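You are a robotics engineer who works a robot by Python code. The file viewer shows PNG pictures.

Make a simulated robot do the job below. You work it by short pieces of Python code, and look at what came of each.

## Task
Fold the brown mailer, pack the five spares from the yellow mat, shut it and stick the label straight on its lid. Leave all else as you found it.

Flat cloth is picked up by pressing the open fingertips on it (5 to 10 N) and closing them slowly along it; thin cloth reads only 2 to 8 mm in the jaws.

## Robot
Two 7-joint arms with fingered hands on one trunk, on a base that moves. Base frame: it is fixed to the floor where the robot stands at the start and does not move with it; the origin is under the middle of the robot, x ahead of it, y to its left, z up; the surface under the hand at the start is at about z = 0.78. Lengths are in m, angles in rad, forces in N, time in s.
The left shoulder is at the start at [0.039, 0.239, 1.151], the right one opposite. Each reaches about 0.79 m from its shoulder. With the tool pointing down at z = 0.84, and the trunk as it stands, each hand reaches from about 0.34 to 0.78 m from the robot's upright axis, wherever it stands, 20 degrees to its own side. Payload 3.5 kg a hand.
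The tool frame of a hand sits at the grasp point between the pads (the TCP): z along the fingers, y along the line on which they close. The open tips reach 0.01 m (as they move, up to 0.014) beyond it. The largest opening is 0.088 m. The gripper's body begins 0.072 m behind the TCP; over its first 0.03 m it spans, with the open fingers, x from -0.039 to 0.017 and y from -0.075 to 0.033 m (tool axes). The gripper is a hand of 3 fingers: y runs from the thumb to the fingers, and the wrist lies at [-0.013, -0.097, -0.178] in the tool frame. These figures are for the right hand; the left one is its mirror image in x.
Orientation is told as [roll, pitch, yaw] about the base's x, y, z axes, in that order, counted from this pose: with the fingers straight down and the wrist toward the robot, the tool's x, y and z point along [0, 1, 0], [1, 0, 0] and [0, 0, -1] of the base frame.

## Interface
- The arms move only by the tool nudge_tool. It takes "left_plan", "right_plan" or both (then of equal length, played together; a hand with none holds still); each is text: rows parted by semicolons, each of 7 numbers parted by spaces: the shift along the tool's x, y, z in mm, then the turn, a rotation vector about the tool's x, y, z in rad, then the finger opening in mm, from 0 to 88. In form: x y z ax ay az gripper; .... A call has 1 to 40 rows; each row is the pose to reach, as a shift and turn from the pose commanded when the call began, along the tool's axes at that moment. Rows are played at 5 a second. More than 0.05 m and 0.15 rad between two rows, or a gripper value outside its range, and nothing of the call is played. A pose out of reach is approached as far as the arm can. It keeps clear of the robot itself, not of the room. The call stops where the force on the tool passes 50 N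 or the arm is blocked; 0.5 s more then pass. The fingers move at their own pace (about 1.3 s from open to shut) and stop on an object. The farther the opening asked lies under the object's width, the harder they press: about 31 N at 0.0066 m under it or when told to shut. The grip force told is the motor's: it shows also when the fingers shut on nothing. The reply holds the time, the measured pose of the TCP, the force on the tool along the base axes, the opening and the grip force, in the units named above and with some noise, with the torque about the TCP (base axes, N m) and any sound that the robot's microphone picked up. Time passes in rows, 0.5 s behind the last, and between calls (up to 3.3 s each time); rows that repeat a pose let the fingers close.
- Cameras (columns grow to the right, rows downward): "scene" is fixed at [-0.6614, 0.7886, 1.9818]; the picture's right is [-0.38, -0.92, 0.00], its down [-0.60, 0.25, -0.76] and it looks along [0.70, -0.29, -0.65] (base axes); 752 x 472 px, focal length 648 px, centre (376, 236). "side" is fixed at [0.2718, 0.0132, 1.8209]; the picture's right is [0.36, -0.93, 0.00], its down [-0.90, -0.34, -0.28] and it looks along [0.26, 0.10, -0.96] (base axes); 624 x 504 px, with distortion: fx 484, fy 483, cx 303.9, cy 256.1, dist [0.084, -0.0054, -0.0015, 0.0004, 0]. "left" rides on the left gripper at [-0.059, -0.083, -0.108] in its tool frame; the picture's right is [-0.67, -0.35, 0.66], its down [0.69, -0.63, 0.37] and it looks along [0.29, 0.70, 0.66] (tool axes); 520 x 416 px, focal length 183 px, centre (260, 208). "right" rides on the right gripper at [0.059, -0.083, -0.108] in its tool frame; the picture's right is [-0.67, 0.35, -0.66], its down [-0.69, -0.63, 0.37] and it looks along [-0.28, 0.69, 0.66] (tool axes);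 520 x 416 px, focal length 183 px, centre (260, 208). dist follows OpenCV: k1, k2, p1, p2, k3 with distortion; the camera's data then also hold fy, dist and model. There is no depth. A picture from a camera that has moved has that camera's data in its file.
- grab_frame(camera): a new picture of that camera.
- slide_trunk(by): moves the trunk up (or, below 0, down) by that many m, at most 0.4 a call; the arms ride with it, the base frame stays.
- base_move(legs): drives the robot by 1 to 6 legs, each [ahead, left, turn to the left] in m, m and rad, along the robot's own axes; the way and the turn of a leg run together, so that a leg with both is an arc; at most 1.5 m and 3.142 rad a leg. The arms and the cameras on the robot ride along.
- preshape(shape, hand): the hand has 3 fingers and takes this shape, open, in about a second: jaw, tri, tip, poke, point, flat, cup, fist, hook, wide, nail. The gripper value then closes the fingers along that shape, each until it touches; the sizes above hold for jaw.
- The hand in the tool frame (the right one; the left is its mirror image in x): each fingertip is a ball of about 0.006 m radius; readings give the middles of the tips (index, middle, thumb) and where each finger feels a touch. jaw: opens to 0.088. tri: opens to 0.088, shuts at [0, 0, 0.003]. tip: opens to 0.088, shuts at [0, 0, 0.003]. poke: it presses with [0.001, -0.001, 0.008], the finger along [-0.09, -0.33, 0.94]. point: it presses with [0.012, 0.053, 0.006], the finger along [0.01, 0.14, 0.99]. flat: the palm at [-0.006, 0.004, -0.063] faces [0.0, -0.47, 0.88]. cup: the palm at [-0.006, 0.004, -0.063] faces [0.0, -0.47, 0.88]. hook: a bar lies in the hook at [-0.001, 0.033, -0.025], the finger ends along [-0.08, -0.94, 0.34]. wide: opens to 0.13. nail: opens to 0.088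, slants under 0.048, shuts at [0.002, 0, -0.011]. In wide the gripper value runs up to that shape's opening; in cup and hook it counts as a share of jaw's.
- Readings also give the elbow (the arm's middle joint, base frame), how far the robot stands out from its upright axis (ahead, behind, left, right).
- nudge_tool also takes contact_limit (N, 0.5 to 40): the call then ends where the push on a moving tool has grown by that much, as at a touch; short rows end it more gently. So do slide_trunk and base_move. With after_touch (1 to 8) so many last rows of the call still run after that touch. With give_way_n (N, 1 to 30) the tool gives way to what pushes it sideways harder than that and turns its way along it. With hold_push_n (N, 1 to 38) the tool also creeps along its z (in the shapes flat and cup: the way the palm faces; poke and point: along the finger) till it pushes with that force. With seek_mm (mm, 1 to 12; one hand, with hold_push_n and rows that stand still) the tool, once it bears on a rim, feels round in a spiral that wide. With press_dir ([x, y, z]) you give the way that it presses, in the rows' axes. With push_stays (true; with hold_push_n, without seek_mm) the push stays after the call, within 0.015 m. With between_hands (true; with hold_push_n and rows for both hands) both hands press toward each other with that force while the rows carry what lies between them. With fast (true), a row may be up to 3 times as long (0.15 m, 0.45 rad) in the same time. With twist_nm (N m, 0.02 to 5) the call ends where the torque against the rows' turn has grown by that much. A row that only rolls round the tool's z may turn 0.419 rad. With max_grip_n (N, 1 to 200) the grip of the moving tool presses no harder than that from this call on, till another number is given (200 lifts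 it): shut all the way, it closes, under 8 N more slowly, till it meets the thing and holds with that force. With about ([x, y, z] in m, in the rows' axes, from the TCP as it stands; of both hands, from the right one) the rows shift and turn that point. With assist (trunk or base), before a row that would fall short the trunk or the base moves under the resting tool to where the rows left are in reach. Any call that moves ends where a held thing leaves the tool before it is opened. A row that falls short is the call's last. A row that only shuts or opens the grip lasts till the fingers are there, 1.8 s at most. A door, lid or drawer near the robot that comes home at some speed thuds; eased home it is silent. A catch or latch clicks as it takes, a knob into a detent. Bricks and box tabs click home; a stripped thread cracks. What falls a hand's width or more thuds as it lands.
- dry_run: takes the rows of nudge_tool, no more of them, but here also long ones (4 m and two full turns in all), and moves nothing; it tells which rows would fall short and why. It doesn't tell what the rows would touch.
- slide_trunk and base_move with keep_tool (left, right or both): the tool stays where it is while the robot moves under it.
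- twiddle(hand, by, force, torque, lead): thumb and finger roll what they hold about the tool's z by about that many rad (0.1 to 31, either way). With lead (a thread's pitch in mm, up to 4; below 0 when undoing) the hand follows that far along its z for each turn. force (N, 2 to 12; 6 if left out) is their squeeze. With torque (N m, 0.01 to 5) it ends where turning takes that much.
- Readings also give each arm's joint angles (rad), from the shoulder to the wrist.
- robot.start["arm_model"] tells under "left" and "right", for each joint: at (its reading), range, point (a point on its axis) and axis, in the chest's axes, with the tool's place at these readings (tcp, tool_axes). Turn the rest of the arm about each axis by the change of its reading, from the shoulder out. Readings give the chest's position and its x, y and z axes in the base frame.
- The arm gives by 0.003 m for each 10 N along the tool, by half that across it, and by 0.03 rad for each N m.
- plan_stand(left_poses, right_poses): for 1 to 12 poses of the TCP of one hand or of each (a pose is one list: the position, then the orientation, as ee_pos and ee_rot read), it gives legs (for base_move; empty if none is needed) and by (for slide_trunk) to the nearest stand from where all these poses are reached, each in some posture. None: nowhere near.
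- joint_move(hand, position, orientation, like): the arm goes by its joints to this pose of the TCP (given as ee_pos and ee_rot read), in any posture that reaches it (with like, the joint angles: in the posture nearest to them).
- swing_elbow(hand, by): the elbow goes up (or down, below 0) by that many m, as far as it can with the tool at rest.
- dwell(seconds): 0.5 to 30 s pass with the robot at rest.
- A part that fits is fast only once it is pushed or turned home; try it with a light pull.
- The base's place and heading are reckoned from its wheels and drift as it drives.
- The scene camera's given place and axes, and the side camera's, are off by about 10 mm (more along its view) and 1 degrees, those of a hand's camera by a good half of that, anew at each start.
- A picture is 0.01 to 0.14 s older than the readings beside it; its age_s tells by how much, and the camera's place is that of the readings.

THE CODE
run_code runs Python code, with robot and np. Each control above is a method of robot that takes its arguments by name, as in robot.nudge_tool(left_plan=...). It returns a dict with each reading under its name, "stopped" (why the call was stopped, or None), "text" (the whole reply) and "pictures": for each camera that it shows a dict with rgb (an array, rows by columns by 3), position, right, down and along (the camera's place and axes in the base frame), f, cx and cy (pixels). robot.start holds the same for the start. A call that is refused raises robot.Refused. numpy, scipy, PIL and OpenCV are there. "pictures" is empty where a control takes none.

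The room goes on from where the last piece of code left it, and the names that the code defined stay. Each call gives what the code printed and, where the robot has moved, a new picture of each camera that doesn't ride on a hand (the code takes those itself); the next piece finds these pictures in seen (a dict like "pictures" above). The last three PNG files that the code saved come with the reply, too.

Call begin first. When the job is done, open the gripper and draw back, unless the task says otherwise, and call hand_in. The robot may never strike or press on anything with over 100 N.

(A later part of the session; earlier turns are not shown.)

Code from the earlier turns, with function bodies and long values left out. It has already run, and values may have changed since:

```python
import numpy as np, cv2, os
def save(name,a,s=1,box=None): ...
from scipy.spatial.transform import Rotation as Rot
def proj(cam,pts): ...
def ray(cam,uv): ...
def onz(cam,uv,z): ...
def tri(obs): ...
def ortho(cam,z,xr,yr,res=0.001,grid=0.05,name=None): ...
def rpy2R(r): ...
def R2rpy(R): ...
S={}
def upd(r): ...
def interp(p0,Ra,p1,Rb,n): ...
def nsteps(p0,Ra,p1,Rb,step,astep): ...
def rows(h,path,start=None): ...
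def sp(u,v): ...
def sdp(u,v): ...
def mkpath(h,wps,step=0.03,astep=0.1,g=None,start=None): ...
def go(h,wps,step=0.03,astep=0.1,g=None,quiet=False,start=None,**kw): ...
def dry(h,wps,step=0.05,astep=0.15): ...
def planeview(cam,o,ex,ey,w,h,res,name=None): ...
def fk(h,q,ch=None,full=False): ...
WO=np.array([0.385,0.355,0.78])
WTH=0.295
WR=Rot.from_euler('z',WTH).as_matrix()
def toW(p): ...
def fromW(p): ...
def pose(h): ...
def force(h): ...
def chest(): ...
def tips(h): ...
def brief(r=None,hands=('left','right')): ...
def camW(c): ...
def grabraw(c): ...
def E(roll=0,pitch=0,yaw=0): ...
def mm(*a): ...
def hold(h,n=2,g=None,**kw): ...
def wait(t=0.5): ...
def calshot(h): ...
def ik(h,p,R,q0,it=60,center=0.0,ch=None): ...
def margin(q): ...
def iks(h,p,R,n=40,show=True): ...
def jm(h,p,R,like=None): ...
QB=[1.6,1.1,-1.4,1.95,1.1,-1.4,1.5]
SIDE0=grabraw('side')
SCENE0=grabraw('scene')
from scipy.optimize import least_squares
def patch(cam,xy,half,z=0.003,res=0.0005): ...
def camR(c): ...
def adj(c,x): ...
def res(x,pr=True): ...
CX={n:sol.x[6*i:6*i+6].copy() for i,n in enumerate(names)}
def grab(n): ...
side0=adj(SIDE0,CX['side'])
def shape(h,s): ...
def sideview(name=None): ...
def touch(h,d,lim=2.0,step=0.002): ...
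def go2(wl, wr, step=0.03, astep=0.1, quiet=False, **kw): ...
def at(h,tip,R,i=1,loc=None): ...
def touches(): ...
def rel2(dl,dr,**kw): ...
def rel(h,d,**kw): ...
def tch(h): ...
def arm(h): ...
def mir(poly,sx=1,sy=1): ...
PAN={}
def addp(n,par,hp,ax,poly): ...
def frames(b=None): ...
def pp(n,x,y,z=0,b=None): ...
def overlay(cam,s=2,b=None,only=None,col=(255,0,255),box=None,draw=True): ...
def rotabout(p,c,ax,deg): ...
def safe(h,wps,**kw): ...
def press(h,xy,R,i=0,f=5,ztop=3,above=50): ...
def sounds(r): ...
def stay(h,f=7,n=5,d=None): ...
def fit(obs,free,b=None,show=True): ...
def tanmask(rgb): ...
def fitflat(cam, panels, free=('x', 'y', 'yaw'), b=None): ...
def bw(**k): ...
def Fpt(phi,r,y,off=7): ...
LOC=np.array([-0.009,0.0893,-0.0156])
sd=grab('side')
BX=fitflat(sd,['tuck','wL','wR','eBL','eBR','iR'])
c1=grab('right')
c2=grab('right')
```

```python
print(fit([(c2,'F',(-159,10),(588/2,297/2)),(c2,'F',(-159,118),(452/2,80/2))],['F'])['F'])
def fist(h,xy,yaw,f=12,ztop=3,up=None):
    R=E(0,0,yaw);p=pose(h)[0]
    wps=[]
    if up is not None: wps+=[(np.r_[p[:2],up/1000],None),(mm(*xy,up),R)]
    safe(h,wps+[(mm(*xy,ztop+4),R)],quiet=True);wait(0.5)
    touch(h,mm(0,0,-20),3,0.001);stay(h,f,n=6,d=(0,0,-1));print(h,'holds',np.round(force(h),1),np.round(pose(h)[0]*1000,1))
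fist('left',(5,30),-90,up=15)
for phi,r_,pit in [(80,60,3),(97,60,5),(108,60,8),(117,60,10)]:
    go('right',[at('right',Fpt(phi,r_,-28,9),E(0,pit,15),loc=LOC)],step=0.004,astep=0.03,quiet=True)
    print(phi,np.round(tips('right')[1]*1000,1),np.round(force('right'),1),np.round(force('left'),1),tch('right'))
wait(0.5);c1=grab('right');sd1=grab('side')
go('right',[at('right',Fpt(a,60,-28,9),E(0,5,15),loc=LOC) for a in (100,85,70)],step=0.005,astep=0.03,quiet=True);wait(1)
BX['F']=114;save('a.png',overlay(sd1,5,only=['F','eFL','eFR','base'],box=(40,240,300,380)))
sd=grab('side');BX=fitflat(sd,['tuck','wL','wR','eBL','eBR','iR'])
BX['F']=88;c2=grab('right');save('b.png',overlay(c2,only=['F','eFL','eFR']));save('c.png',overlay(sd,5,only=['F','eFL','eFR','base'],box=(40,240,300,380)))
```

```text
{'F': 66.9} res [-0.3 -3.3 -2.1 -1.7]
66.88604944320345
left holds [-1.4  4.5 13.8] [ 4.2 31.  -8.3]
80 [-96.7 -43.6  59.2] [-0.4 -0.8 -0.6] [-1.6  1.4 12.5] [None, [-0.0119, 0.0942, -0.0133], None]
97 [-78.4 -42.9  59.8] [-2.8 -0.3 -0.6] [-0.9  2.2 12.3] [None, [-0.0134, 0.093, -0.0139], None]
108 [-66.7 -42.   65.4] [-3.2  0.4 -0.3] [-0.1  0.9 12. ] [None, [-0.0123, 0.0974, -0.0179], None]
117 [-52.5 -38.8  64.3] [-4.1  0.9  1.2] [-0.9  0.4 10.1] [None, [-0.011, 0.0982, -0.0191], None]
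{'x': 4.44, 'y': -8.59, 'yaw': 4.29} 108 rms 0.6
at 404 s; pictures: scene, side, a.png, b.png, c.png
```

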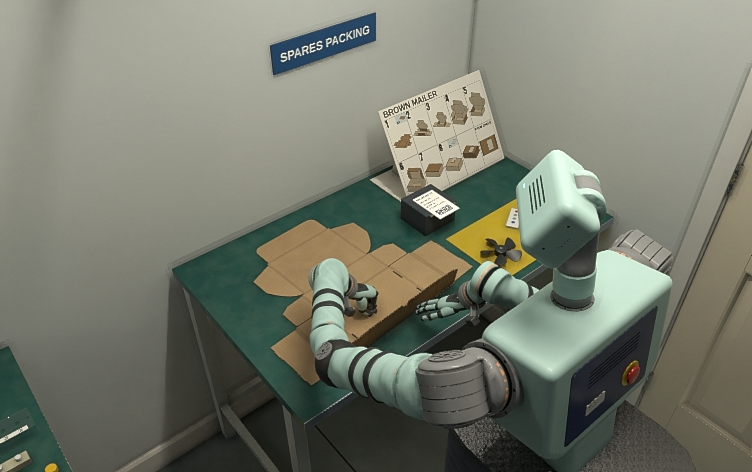

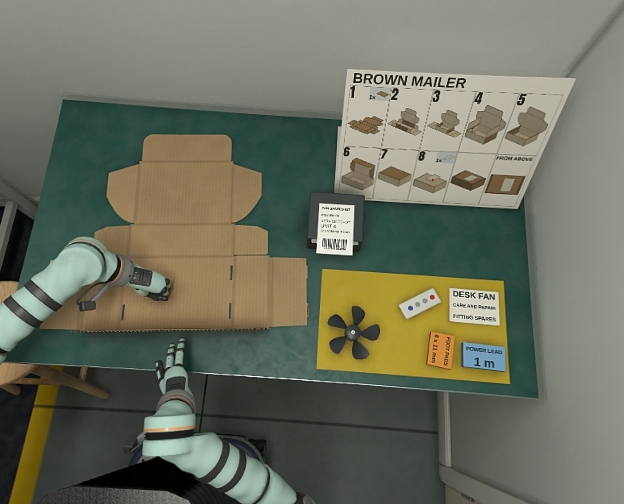

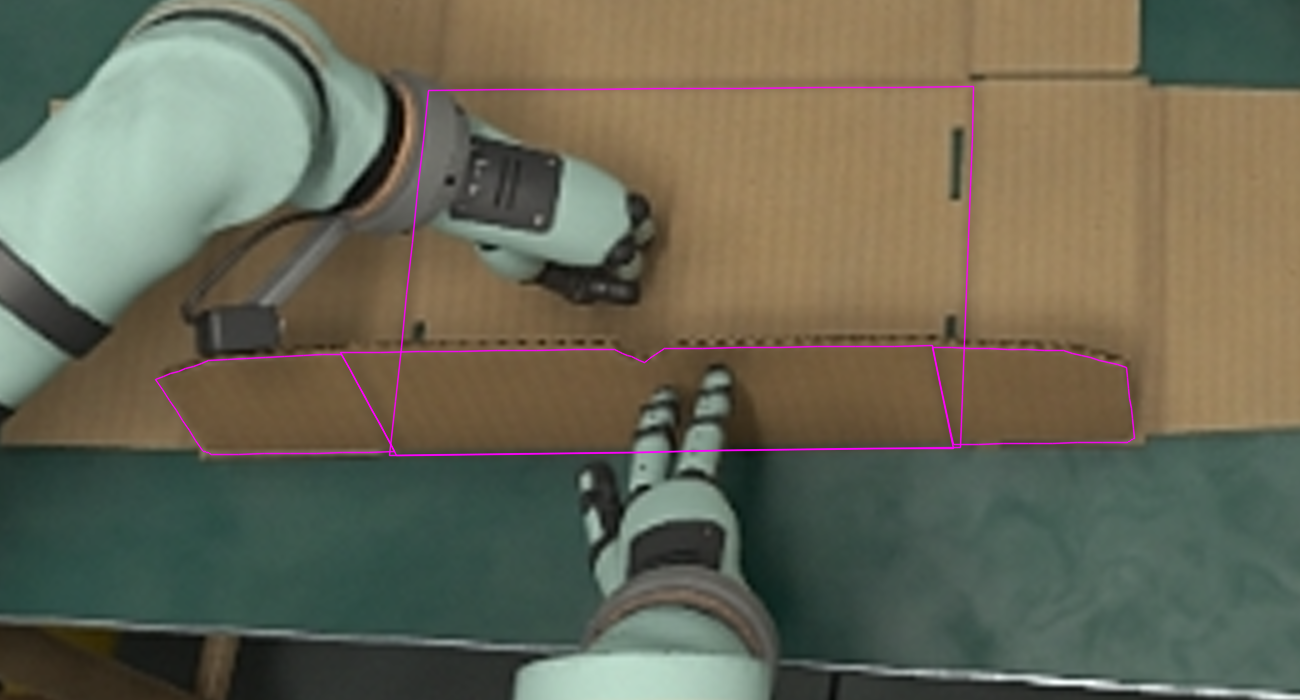

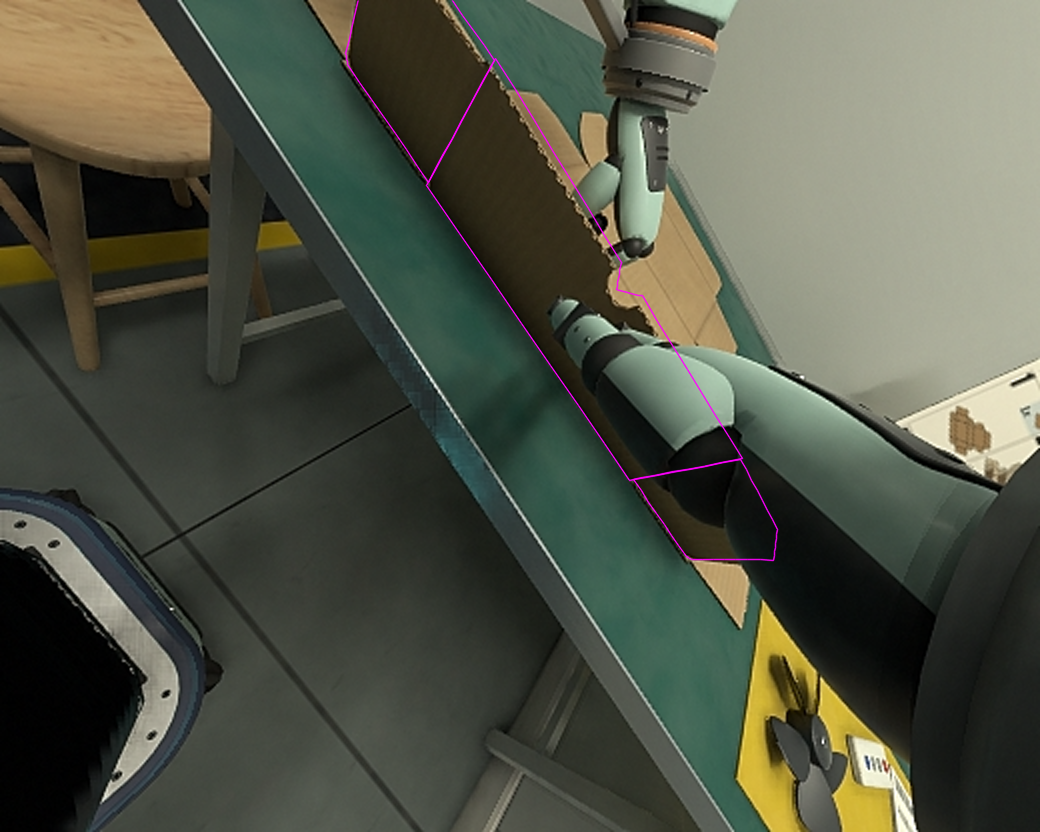

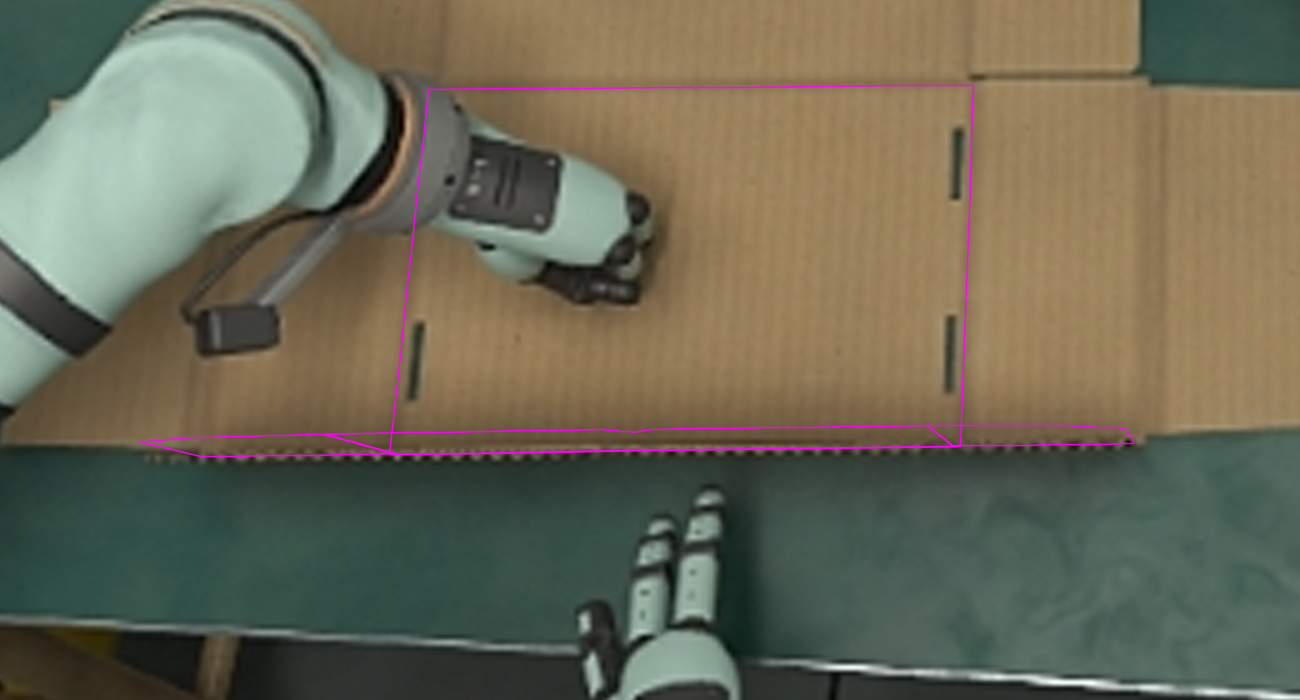

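```python
def s5(u,v): return (40+(u+0.5)/5-0.5,240+(v+0.5)/5-0.5)
fit([(sd1,'F',(-159,-118),s5(930,340))],['F'],bw(F=114));fit([(sd,'F',(-159,-118),s5(928,447))],['F'],bw(F=85))
go('right',[at('right',Fpt(a,60,-28,9),E(0,pit,15),loc=LOC) for a,pit in [(85,5),(100,8),(112,12),(126,15)]],step=0.004,astep=0.03,quiet=True)
wait(3);print(np.round(tips('right')[1]*1000,1),np.round(force('right'),1),np.round(force('left'),1),tch('right'));sd1=grab('side')
go('right',[at('right',Fpt(a,60,-28,9),E(0,8,15),loc=LOC) for a in (110,95,80,65)],step=0.005,astep=0.03,quiet=True);wait(0.5)
sd=grab('side');wait(10);sd2=grab('side')
bx=(40,290,300,360)
save('a.png',np.vstack([overlay(sd1,5,bw(F=125),only=['F','base'],box=bx),overlay(sd,5,bw(F=88),only=['F','base'],box=bx),overlay(sd2,5,bw(F=88),only=['F','base'],box=bx)]))
```

```text
{'F': 115.3} res [0.4 0. ]
{'F': 81.6} res [-0.6 -0. ]
[-45.4 -39.8  56.6] [-2.1 -0.2  2.5] [ 0.2  1.5 12.4] [None, [-0.0124, 0.0957, -0.0176], None]
at 425 s; pictures: scene, side, a.png
```

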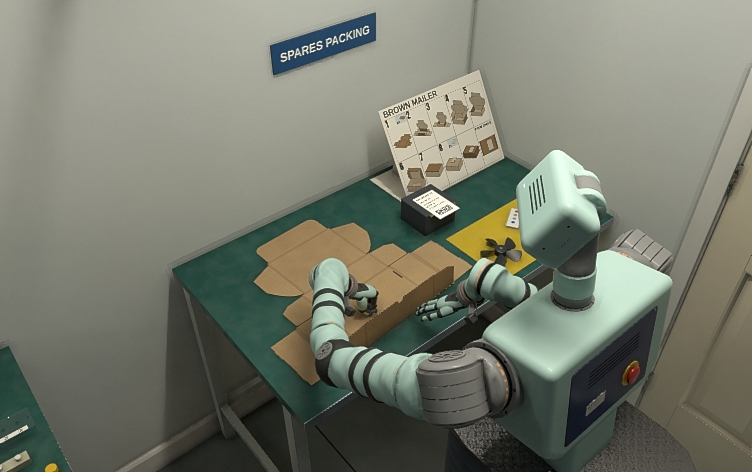

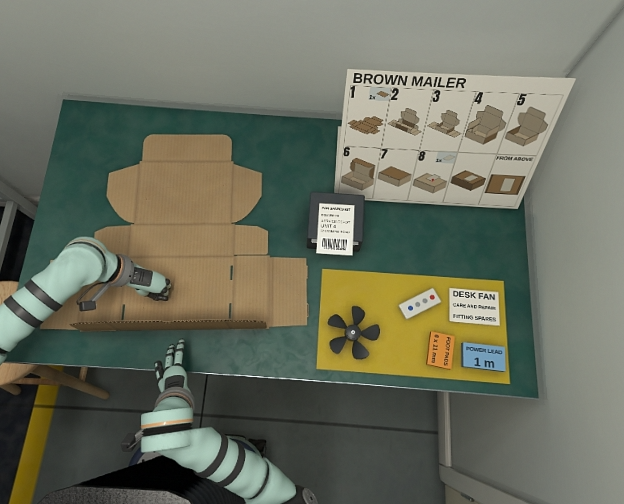

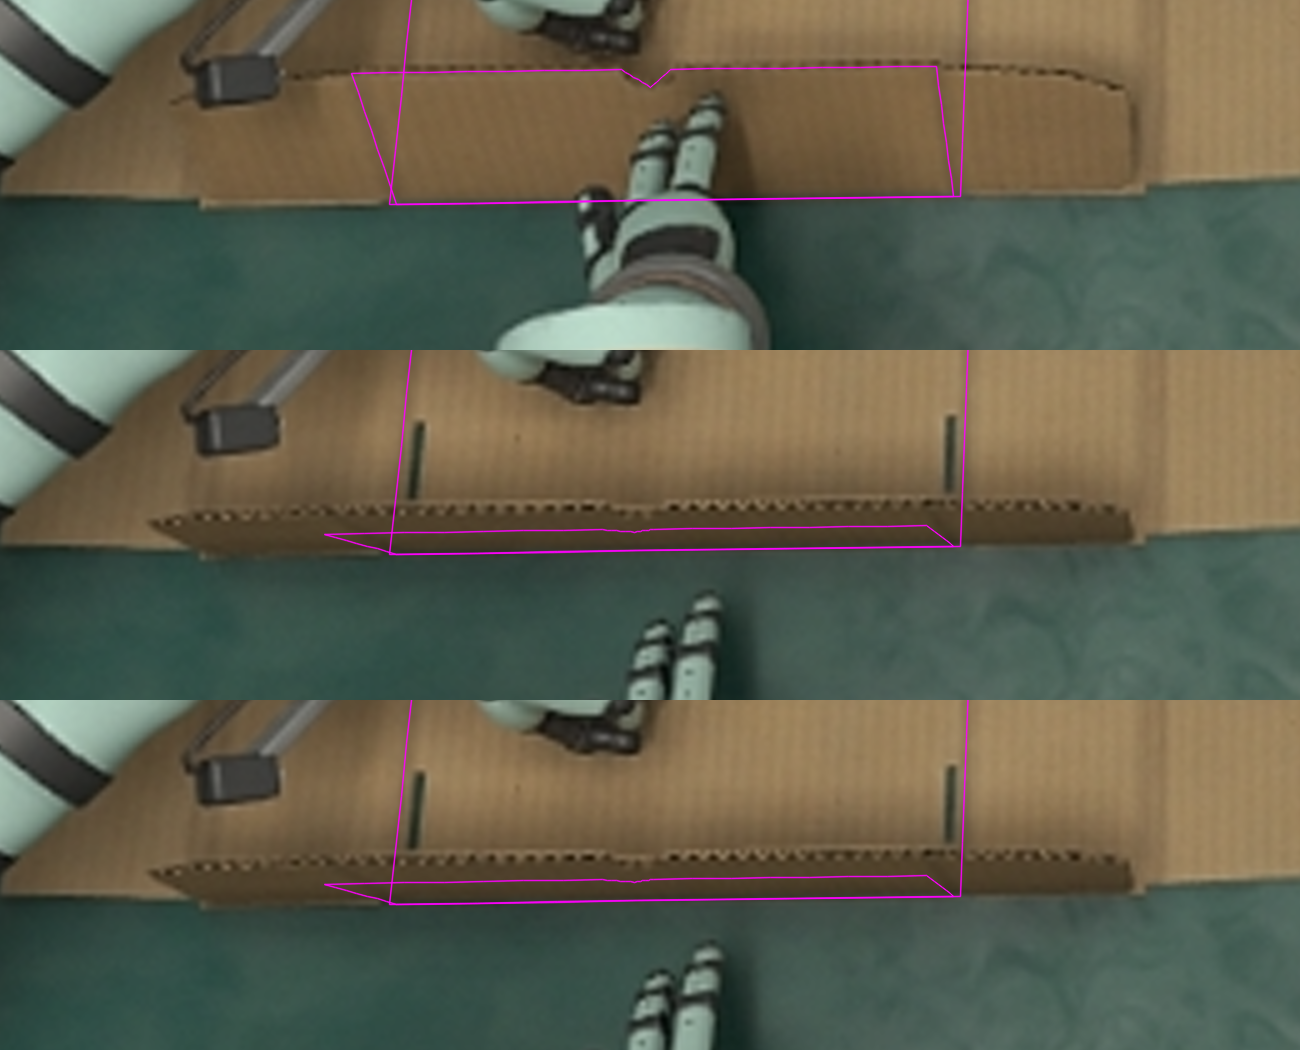

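```python
BX=fit([(sd2,'F',(-159,-118),(40+928/5,290+(852-700)/5))],['F'],bw(F=94))
TUCK=[(-9,28,-68),(-8,25,-23),(-7,0,-27),(-7,-4,-44)]
CH={
'jaw':[[(9,28,-68),(7,45,-32),(6,48,-14),(5,49,2)],[(-9,28,-70),(-9,53,-35),(-9,52,-13),(-9,50,3)],[(5,-20,-78),(2,-34,-46),(0,-45,-18),(0,-50,1)]],
'jaw0':[[(9,28,-68),(7,19,-28),(6,13,-11),(5,6,3)],[(-9,28,-70),(-9,24,-25),(-9,16,-9),(-9,6,3)],[(5,-20,-78),(2,-24,-44),(0,-17,-15),(0,-7,3)]],
'wide':[[(9,28,-68),(7,58,-42),(6,65,-26),(5,70,-12)],[(-9,28,-70),(-9,64,-48),(-9,68,-27),(-9,70,-11)],[(5,-20,-78),(2,-38,-50),(0,-53,-25),(0,-71,-14)]],
'flat':[[(9,28,-68),(9,58,-44),(9,72,-31),(9,80,-20)],[(-9,28,-68),(-9,65,-46),(-9,80,-29),(-9,89,-16)],[(16,-20,-82),(26,10,-68),(31,32,-52),(34,47,-39)]],
'fist':[[(9,28,-68),(7,25,-26),(6,3,-29),(5,-5,-48)],TUCK,[(10,-22,-80),(12,-30,-48),(15,-6,-21),(16,15,-15)]],
'nail':[[(9,28,-68),(5,50,-38),(2,40,-18),(0,28,-11)],TUCK,[(5,-20,-78),(2,-35,-48),(0,-45,-19),(0,-29,-11)]],
'point':[[(9,28,-68),(10,45,-33),(11,50,-13),(11,51,0)],TUCK,[(10,-22,-80),(12,-15,-40),(14,5,-22),(15,26,-22)]],
'poke':[[(9,28,-68),(5,15,-28),(3,7,-12),(2,0,2)],TUCK,[(10,-22,-80),(8,-36,-45),(6,-20,-21),(5,-3,-34)]]}
def handpts(h,sh,g=None):
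    pts=[];rad=[];lab=[]
    def cap(a,b,r0,r1,l):
        a=np.array(a,float);b=np.array(b,float);n=max(2,int(np.linalg.norm(b-a)/4)+1)
        for t in np.linspace(0,1,n): pts.append(a+t*(b-a));rad.append(r0+t*(r1-r0));lab.append(l)
    ch=[np.array(c,float) for c in CH[sh]]
    if sh=='jaw' and g is not None: ch=[np.array(c0,float)+(c-np.array(c0,float))*g/88 for c,c0 in zip(ch,CH['jaw0'])]
    for c,nm in zip(ch,('index','middle','thumb')):
        rr=[15,9,7.5,6] if nm=='thumb' else [8,7.5,6.5,5.5]
        for k in range(3): cap(c[k],c[k+1],rr[k],rr[k+1],nm+str(k))
    for x in(-10,6): cap((x-4,-45,-108),(x,22,-72),14,11,'palm')
    cap((-12.7,-70,-142),(-12.7,-80,-155),36,38,'ring');cap((-12.7,-97,-178),(-12.7,-97,-179),52,52,'wrist')
    cap((62,-89,-114),(65,-97,-121),15,16,'cam');cap((20,-75,-145),(62,-92,-118),7,7,'bracket')
    pts=np.array(pts)/1000
    if h=='left': pts[:,0]*=-1
    return pts,np.array(rad)/1000,np.array(lab)
def polydist(P_,poly):
    a=poly[:,:2];b=np.roll(a,-1,0);q=P_[:,None,:2]
    t=np.clip(((q-a)*(b-a)).sum(2)/((b-a)**2).sum(1),0,1);d=np.linalg.norm(q-(a+t[...,None]*(b-a)),axis=2).min(1)
    cond=((a[:,1]>q[...,1])!=(b[:,1]>q[...,1]))&(q[...,0]<(b[:,0]-a[:,0])*(q[...,1]-a[:,1])/(b[:,1]-a[:,1]+1e-12)+a[:,0])
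    d=np.where(cond.sum(1)%2==1,0,d);return np.hypot(d,P_[:,2])-0.0015
OBST={'dispenser':(mm(110,-412,0),mm(256,-281,80))}
def clear(h,sh,p,R,b=None,g=None,lim=8,q=None,skip=()):
    pts,rad,lab=handpts(h,sh,g);W=p+pts@R.T
    if q is not None:
        J=fk(h,q,full=True)[2];fa=np.linspace(J[3],J[5],12);W=np.vstack([W,fa]);rad=np.r_[rad,np.linspace(0.058,0.042,12)];lab=np.r_[lab,['forearm']*12]
    out=[];Fr=frames(b)
    def add(n,d):
        for l in dict.fromkeys(lab):
            m=d[lab==l].min()*1000
            if m<lim: out.append((round(m),l,n))
    for n,P_ in PAN.items():
        if n in skip: continue
        Rn,t=Fr[n];add(n,polydist((W-t)@Rn,P_['poly'])-rad)
    add('table',np.hypot(np.maximum(W[:,2],0),np.maximum(-0.163-W[:,0],0))-rad)
    for n,(lo,hi) in OBST.items(): add(n,np.linalg.norm(np.maximum(np.maximum(lo-W,W-hi),0),axis=1)-rad)
    return ' '.join('%s~%s:%d'%(l,n,m) for m,l,n in sorted(out))
def drawhand(im,cam,h,sh,s=2,g=None):
    p,R=pose(h);pts,rad,lab=handpts(h,sh,g);W=p+pts@R.T;uv=proj(cam,W);z=(W-cam['position'])@cam['along']
    for (u,v),r_,zz in list(zip(uv,rad,z))[::2]:
        if zz>0.02: cv2.circle(im,(int(u*s),int(v*s)),int(r_/zz*cam['f']*s),(255,255,0),1)
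    return im
c=grab('right');save('a.png',drawhand(overlay(c,2,draw=False),c,'left','fist'))
c=grab('side');im=overlay(c,4,draw=False);drawhand(im,c,'left','fist',4);drawhand(im,c,'right','flat',4);save('b.png',im[900:2000,100:1300])
```

```text
{'F': 94.3} res [-0.7 -0. ]
at 425 s; pictures: a.png, b.png
```

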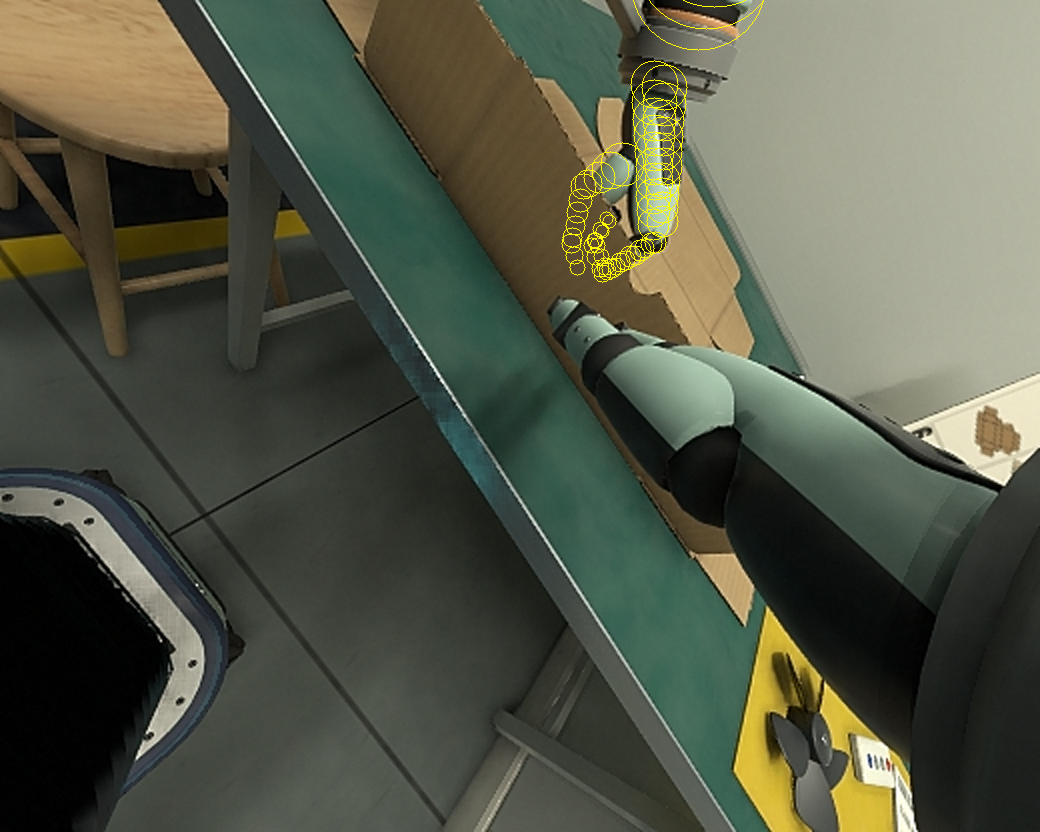

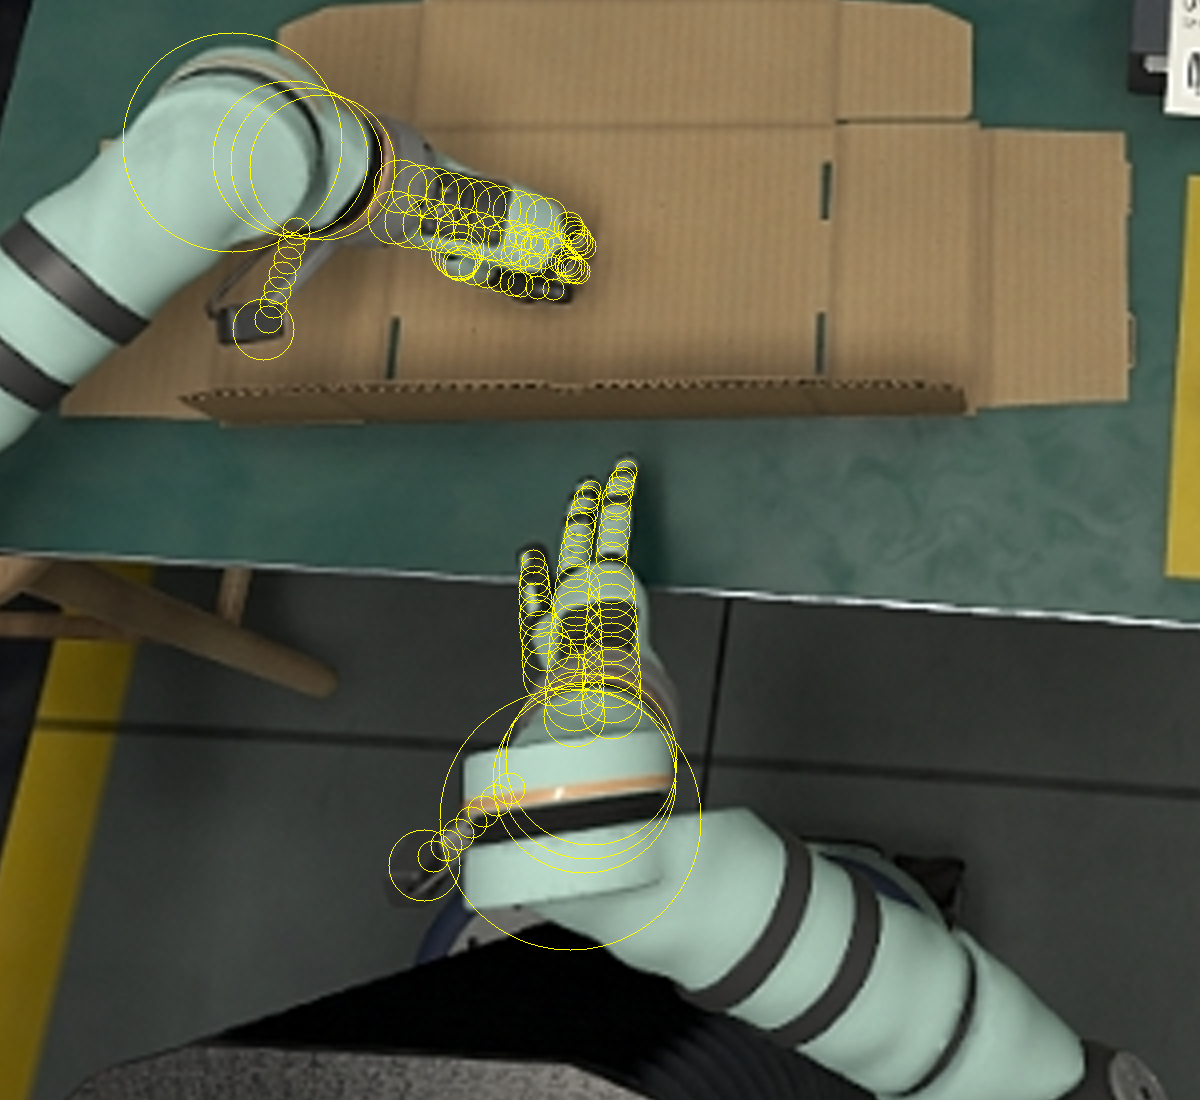

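```python
_hp=handpts
def handpts(h,sh,g=None):
    pts,rad,lab=_hp(h,sh,g)
    ex=np.linspace([-12.7,-53,-120],[-12.7,-64,-134],4)/1000
    if h=='left': ex[:,0]*=-1
    rad=rad.copy();rad[lab=='ring']=0.032
    return np.vstack([pts,ex]),np.r_[rad,[0.024,0.025,0.026,0.028]],np.r_[lab,['ring']*4]
FIX={'side':adj(SIDE0,CX['side']),'scene':adj(SCENE0,CX['scene'])}
def grab(n):
    if n in FIX:
        c=dict(FIX[n]);c['rgb']=robot.grab_frame(camera=n)['pictures'][n]['rgb']
    else: c=adj(grabraw(n),CX[n])
    c['name']=n;return c
def basepose():
    x,y,a=S['robot x, y, heading'];p=toW([x,y,0]);return p[:2],np.degrees(a-WTH)
def hypchest(x,y,hd,dz=0):
    b,a=basepose();cp,cR=chest();Rz=Rot.from_euler('z',hd-a,degrees=True).as_matrix()
    return Rz@(cp-np.r_[b,0])+mm(x,y,dz),Rz@cR
print(basepose())
LF=np.array([0.009,0.0893,-0.0158]);LOCF={'left':LF,'right':LF*[-1,1,1]}
b0=bw(x=-45,y=10,yaw=0)
keys=[('left',at('left',mm(135,102,7),E(0,-18,-90),loc=LF)),('left',at('left',mm(135,230,7),E(0,-18,-90),loc=LF)),('left',at('left',mm(88,100,36),E(0,-20,-112),loc=LF)),('left',at('left',mm(44,100,63),E(0,-20,-115),loc=LF)),('right',(mm(-126,-20,55),E(0,0,0))),('right',(mm(-126,-20,130),E(0,10,0))),('right',(mm(-45,0,-7),E(0,0,15)))]
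for st in [(-450,0,-20,0),(-450,0,-20,-80),(-450,30,-25,-60),(-430,0,0,-100)]:
    print(st)
    for h,(p,R) in keys:
        q,e,pts=ik(h,p,R,[1.2,0.7,-1.0,1.2,2,-1.4,-0.3] if h=='left' else QB,it=150,center=0.3,ch=hypchest(*st));print('  ',h,np.round(q,2),'e %.3f m %.2f'%(e,margin(q)),np.round(pts[3]*1000))
```

```text
(array([-0.5503,  0.004 ]), np.float64(-0.34377467707849424))
(-450, 0, -20, 0)
   left [ 0.46  0.58  0.26  1.04  2.03 -1.89 -1.  ] e 0.000 m 0.84 [-146.  314.  139.]
   left [ 0.59  0.74  0.54  0.55  2.01 -2.22 -1.19] e 0.000 m 0.52 [-109.  339.  188.]
   left [ 0.61  0.71  0.    0.87  2.39 -2.21 -1.05] e 0.000 m 0.47 [-105.  316.  177.]
   left [ 0.45  0.84 -0.11  1.2   2.54 -2.08 -0.98] e 0.000 m 0.33 [-136.  363.  181.]
   right [ 0.46 -0.06 -1.02  2.04  0.55 -2.23  1.54] e 0.000 m 0.34 [-368. -230.   82.]
   right [ 1.83  0.32 -1.57  2.07  1.56 -1.65  2.39] e 0.000 m 0.44 [-165. -305.  411.]
   right [ 0.97  0.14 -1.26  1.65  0.73 -1.55  1.47] e 0.000 m 0.55 [-251. -300.  164.]
(-450, 0, -20, -80)
   left [ 0.42  0.74  0.17  1.29  2.2  -1.86 -0.77] e 0.000 m 0.66 [-147.  354.   83.]
   left [ 0.43  0.89  0.3   0.93  2.4  -2.17 -0.9 ] e 0.000 m 0.46 [-139.  384.  118.]
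   left [ 0.58  0.88 -0.09  1.12  2.6  -2.15 -0.86] e 0.000 m 0.26 [-106.  356.  126.]
   left [ 0.47  0.99 -0.12  1.38  2.69 -2.06 -0.82] e 0.000 m 0.17 [-129.  392.  137.]
   right [ 1.76  0.3  -1.55  2.16  1.44 -1.88  2.58] e 0.000 m 0.35 [-164. -303.  309.]
   right [ 2.12  0.42 -1.54  2.09  1.79 -1.5   2.29] e 0.000 m 0.42 [-188. -300.  426.]
   right [ 1.26  0.22 -1.3   1.8   1.03 -1.68  1.71] e 0.000 m 0.63 [-201. -317.  160.]
(-450, 30, -25, -60)
   left [ 0.31  0.71  0.24  1.35  2.14 -1.79 -0.79] e 0.000 m 0.72 [-145.  368.   89.]
   left [ 0.27  0.85  0.39  1.05  2.36 -2.08 -0.92] e 0.000 m 0.50 [-143.  403.  119.]
   left [ 0.45  0.86  0.    1.21  2.53 -2.08 -0.88] e 0.000 m 0.34 [-103.  372.  129.]
   left [ 0.33  0.96 -0.01  1.45  2.6  -1.99 -0.83] e 0.000 m 0.26 [-124.  407.  140.]
   right [ 1.54  0.31 -1.48  2.15  1.32 -1.96  2.39] e 0.000 m 0.36 [-204. -318.  262.]
   right [ 2.    0.42 -1.52  2.1   1.69 -1.53  2.22] e 0.000 m 0.42 [-207. -305.  413.]
   right [ 1.19  0.21 -1.3   1.76  0.96 -1.58  1.54] e 0.000 m 0.61 [-239. -305.  161.]
(-430, 0, 0, -100)
   left [ 0.85  0.48 -0.12  1.03  2.1  -1.93 -0.77] e 0.000 m 0.76 [-148.  340.   86.]
   left [ 0.94  0.61  0.07  0.66  2.2  -2.25 -0.91] e 0.000 m 0.62 [-134.  371.  127.]
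   left [ 1.05  0.51 -0.3   0.77  2.5  -2.31 -0.84] e 0.000 m 0.37 [-109.  325.  134.]
   left [ 0.96  0.68 -0.47  1.13  2.66 -2.17 -0.76] e 0.000 m 0.20 [-134.  374.  131.]
   right [ 2.1   0.49 -1.8   2.47  1.59 -1.76  3.  ] e 0.017 m 0.00 [ -76. -215.  400.]
   right [ 2.31  0.72 -1.7   2.41  1.89 -1.45  2.61] e 0.000 m 0.10 [-118. -266.  472.]
   right [ 1.19  0.58 -1.27  2.2   1.18 -2.01  2.16] e 0.000 m 0.31 [ -93. -321.  153.]
at 425 s; pictures: none, as the robot has not moved
```

```python
go2([(pose('left')[0]+mm(0,0,130),None),(mm(-80,260,220),E(0,0,-45))],[(pose('right')[0]+mm(-10,0,110),None),(mm(-130,-200,230),E(0,0,30))])
shape('right','jaw');shape('left','flat')
r=upd(robot.base_move(legs=[[0,0,np.radians(-25)],[0.1*np.cos(np.radians(25))-0.015*np.sin(np.radians(25)),0.1*np.sin(np.radians(25))+0.015*np.cos(np.radians(25)),0]]));sounds(r);print(basepose(),r['stopped']);brief();arm('left');arm('right')
go2([(mm(-20,280,200),E(0,0,-60))],[(mm(-60,-90,200),E(0,5,25))]);wait(0.7)
sd=grab('side');cr=grab('right');cl=grab('left')
save('a.png',overlay(cr));save('b.png',overlay(cl))
```

```text
left p [-81.1 260.5 214.8] rpy [  0.4   0.1 -45.1] F [0.5 0.3 0.4] w 0.0 gf 0.1
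right p [-130.  -198.1  229.6] rpy [ 0.   0.  30.1] F [ 0.5 -0.   0. ] w 0.0804 gf 0.2
(array([-0.4521,  0.0192]), np.float64(-25.668509221860877)) None
left p [ 83.6  45.8 216.5] rpy [  0.5   0.1 -70.6] F [-0.1 -0.2  0.9] w 0.0 gf 0.0
right p [-159.5 -347.3  229.4] rpy [0.1 0.  4.5] F [-0.3 -0.5  0.1] w 0.0827 gf 0.0
left q [0.845, 1.435, -0.546, 2.056, 1.909, -1.234, 0.358] elbow [-57. 399. 361.] wrist [ 60. 139. 397.]
right q [0.668, 0.82, -0.059, 2.353, 1.876, -2.257, 1.241] elbow [-432. -477.  208.] wrist [-258. -369.  409.]
left p [-21.7 277.2 198.7] rpy [ -0.1   0.1 -60.1] F [-0.1 -0.4  0.5] w 0.0 gf 0.1
right p [-59.  -90.7 199.7] rpy [-0.2  5.  24.7] F [-0.8  0.1 -0.1] w 0.0826 gf 0.1
at 437 s; pictures: scene, side, a.png, b.png
```

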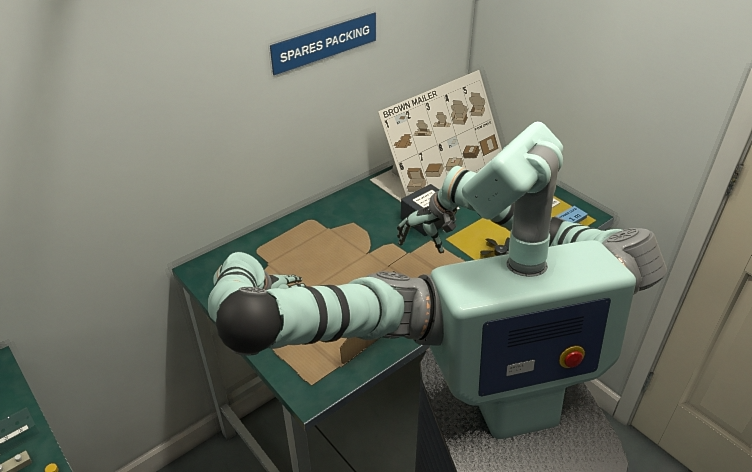

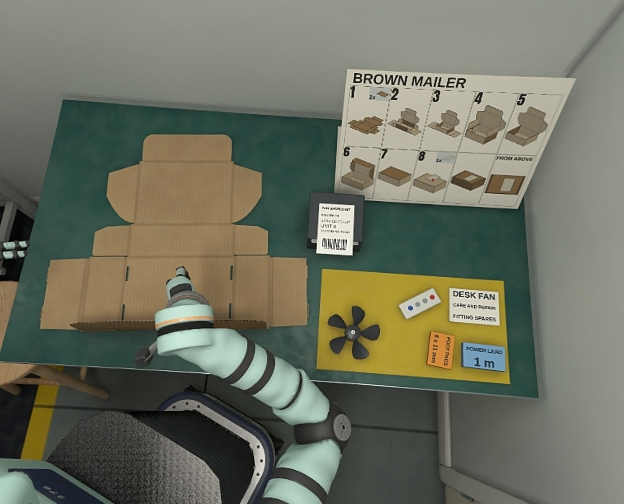

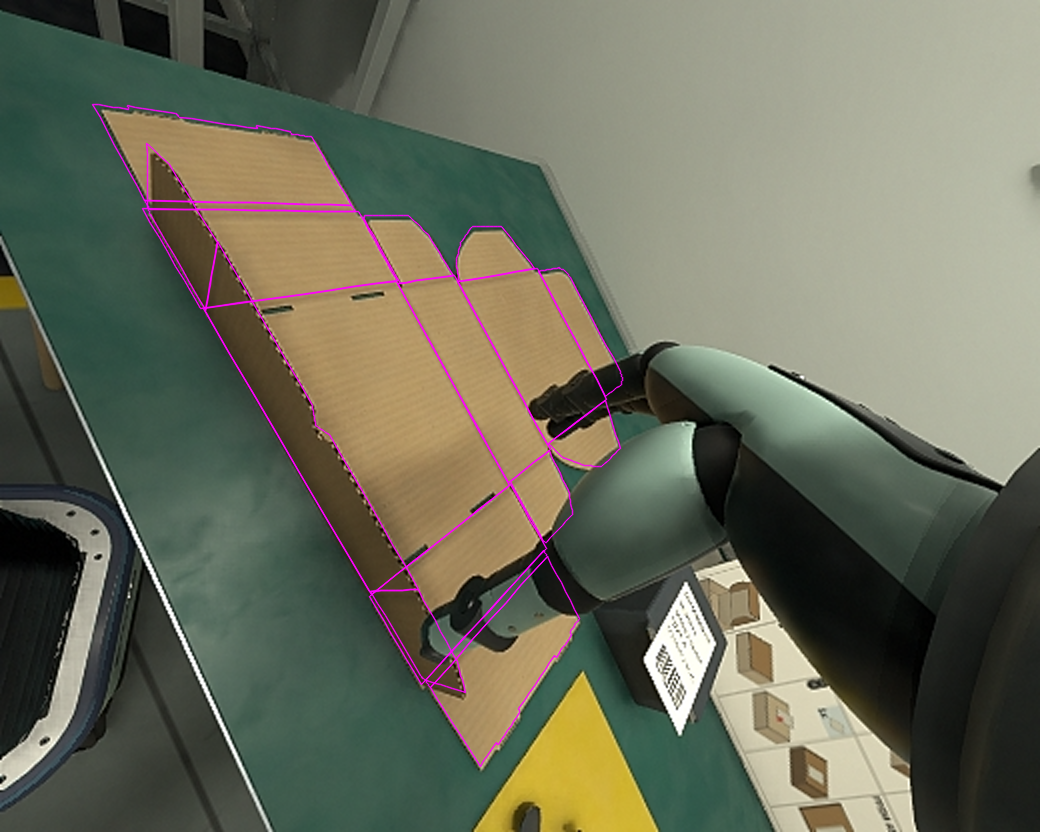

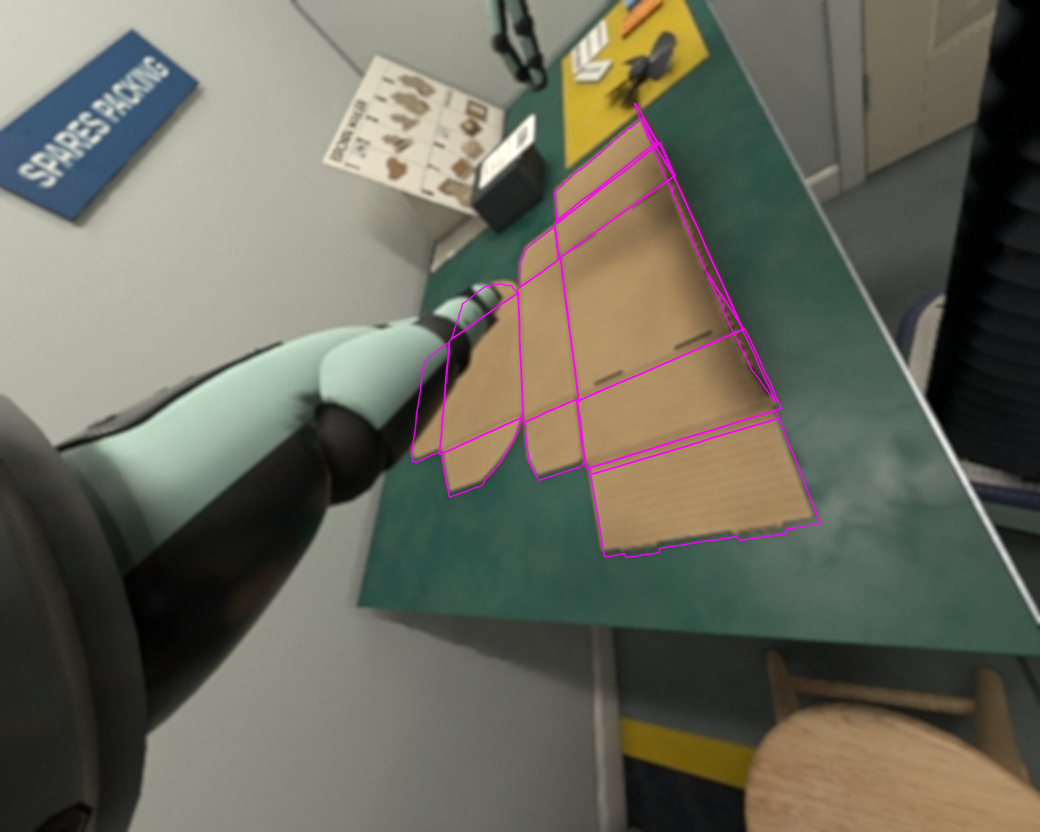

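```python
def matchpts(ref,cams,feats,thr=0.85):
    A=[];B=[]
    for f in feats:
        T=patch(ref,f[:2],0.02,z=f[2])
        for c in cams:
            uv=proj(c,[f])[0]
            if not(15<uv[0]<505 and 15<uv[1]<401) or np.linalg.norm(f-c['position'])>0.55: continue
            I=patch(c,f[:2],0.04,z=f[2]);m=cv2.matchTemplate(I,T,cv2.TM_CCOEFF_NORMED);_,mx,_,loc=cv2.minMaxLoc(m)
            if mx<thr or min(loc)==0 or loc[0]>=m.shape[1]-1 or loc[1]>=m.shape[0]-1: continue
            A.append([f[0]+0.02-loc[1]*0.0005,f[1]+0.02-loc[0]*0.0005]);B.append(f[:2])
    return np.array(A),np.array(B)
def reloc(ref,cams,feats,apply=True):
    global WO,WTH,WR
    A,B=matchpts(ref,cams,feats)   # A: as seen in the robot's W, B: room W
    def f(x):
        c,s=np.cos(x[2]/300),np.sin(x[2]/300);return ((B@np.array([[c,s],[-s,c]]))*1000+x[:2]-A*1000).ravel()
    s=least_squares(f,np.zeros(3),loss='soft_l1');x=s.x
    print(len(A),'shift',np.round(x[:2],1),'deg',np.degrees(x[2]/300).round(2),'med res',np.median(np.abs(s.fun)).round(2))
    if apply:
        WO=WO+WR@mm(x[0],x[1],0);WTH=WTH+x[2]/300;WR=Rot.from_euler('z',WTH).as_matrix()
def blankfeats():
    L=[('base',43,115),('base',43,-115),('base',-43,115),('iL',76,282),('iL',-76,282),('iR',76,-282),('iR',-76,-282),('eBL',142,196),('eBR',142,-196),('oL',83,198),('oR',83,-198),('wL',290,180),('wR',290,-180),('lid',162,118),('lid',162,-118)]
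    return [pp(n,x,y,1) for n,x,y in L]
ortho(side0,0.002,(-0.2,0.15),(-0.75,-0.28),0.0005,name='a.png')
reloc(SD_:=grab('side'),[cr,cl],blankfeats())
reloc(SD_,[grab('right'),grab('left')],blankfeats(),False)
BX=fitflat(SD_,['tuck','wL','wR','eBL','eBR','iR','iL'])
```

```text
19 shift [-1.7 -3.4] deg -0.4 med res 0.58
18 shift [-0.1 -0. ] deg -0.08 med res 0.51
{'x': 4.79, 'y': -9.1, 'yaw': 4.25} 137 rms 0.72
at 437 s; pictures: a.png
```

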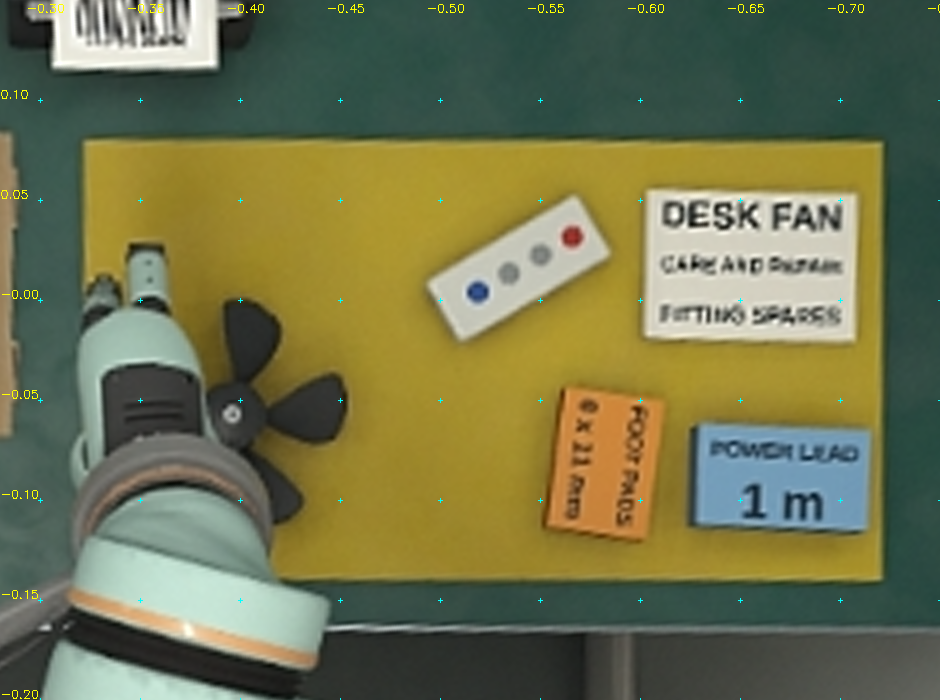

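```python
gp=pp('F',-(81.5+50),0);R=E(0,4,BX['yaw']);print(gp)
print(dry('left',[at('left',mm(130,240,60),E(0,-15,-90),loc=LF),at('left',mm(135,230,7),E(0,-15,-90),loc=LF),at('left',mm(135,102,7),E(0,-15,-90),loc=LF)]))
safe('right',[(gp+mm(0,0,70),R,40),(gp,R,40)]);wait(0.5)
safe('right',[(gp,R,40)],quiet=True)
hold('right',7,0,max_grip_n=15);brief(hands=['right']);touches();print(tips('right')*1000)
safe('right',[(gp+mm(-2,0,20),R),(gp+mm(-48,10,65),E(0,8,0))],step=0.006,astep=0.02);wait(0.7)
cl=grab('left');save('a.png',overlay(cl,draw=False));arm('right')
```

```text
[-0.0727 -0.0149  0.0514]
left hand would fall short: row 3, 4, 5, 6, 7, 8, 9, 10 (row 3: joint 3, 5 at its end (1 is at the shoulder); short by 0.024 m and 0.052 rad; another posture of the arm reaches the last pose; with assist the robot looks for a place from which the rows are in reach)
left fingertips at the last pose, as now bent (base frame): [[0.466, 0.493, 0.79], [0.487, 0.491, 0.786], [0.432, 0.523, 0.8]]
right p [-73.3 -14.8  52.3] rpy [0.3 4.1 4.5] F [-0.5 -0.7 -0.2] w 0.0394 gf 0.0
right p [-72.9 -14.2  52. ] rpy [0.  3.7 4.6] F [ 0.6 -0.2  0.4] w 0.0001 gf 14.7
['right_touch: [[0.0075, -0.0007, 0.0037], [-0.0063, 0.0004, 0.0028], [0.0001, -0.0024, 0.0026]]']
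[[-70.9156  -6.9452  48.9243]
 [-69.6779 -20.7904  49.1173]
 [-80.3767 -14.235   50.4784]]
right p [-120.2   -4.3  113.3] rpy [-0.2  8.4 -0.5] F [-0.4  0.3  0.1] w 0.0001 gf 15.2
right q [1.248, 0.131, -1.213, 2.002, 1.471, -2.299, 2.255] elbow [-226. -294.  236.] wrist [-194.  -17.  306.]
at 447 s; pictures: scene, side, a.png
```

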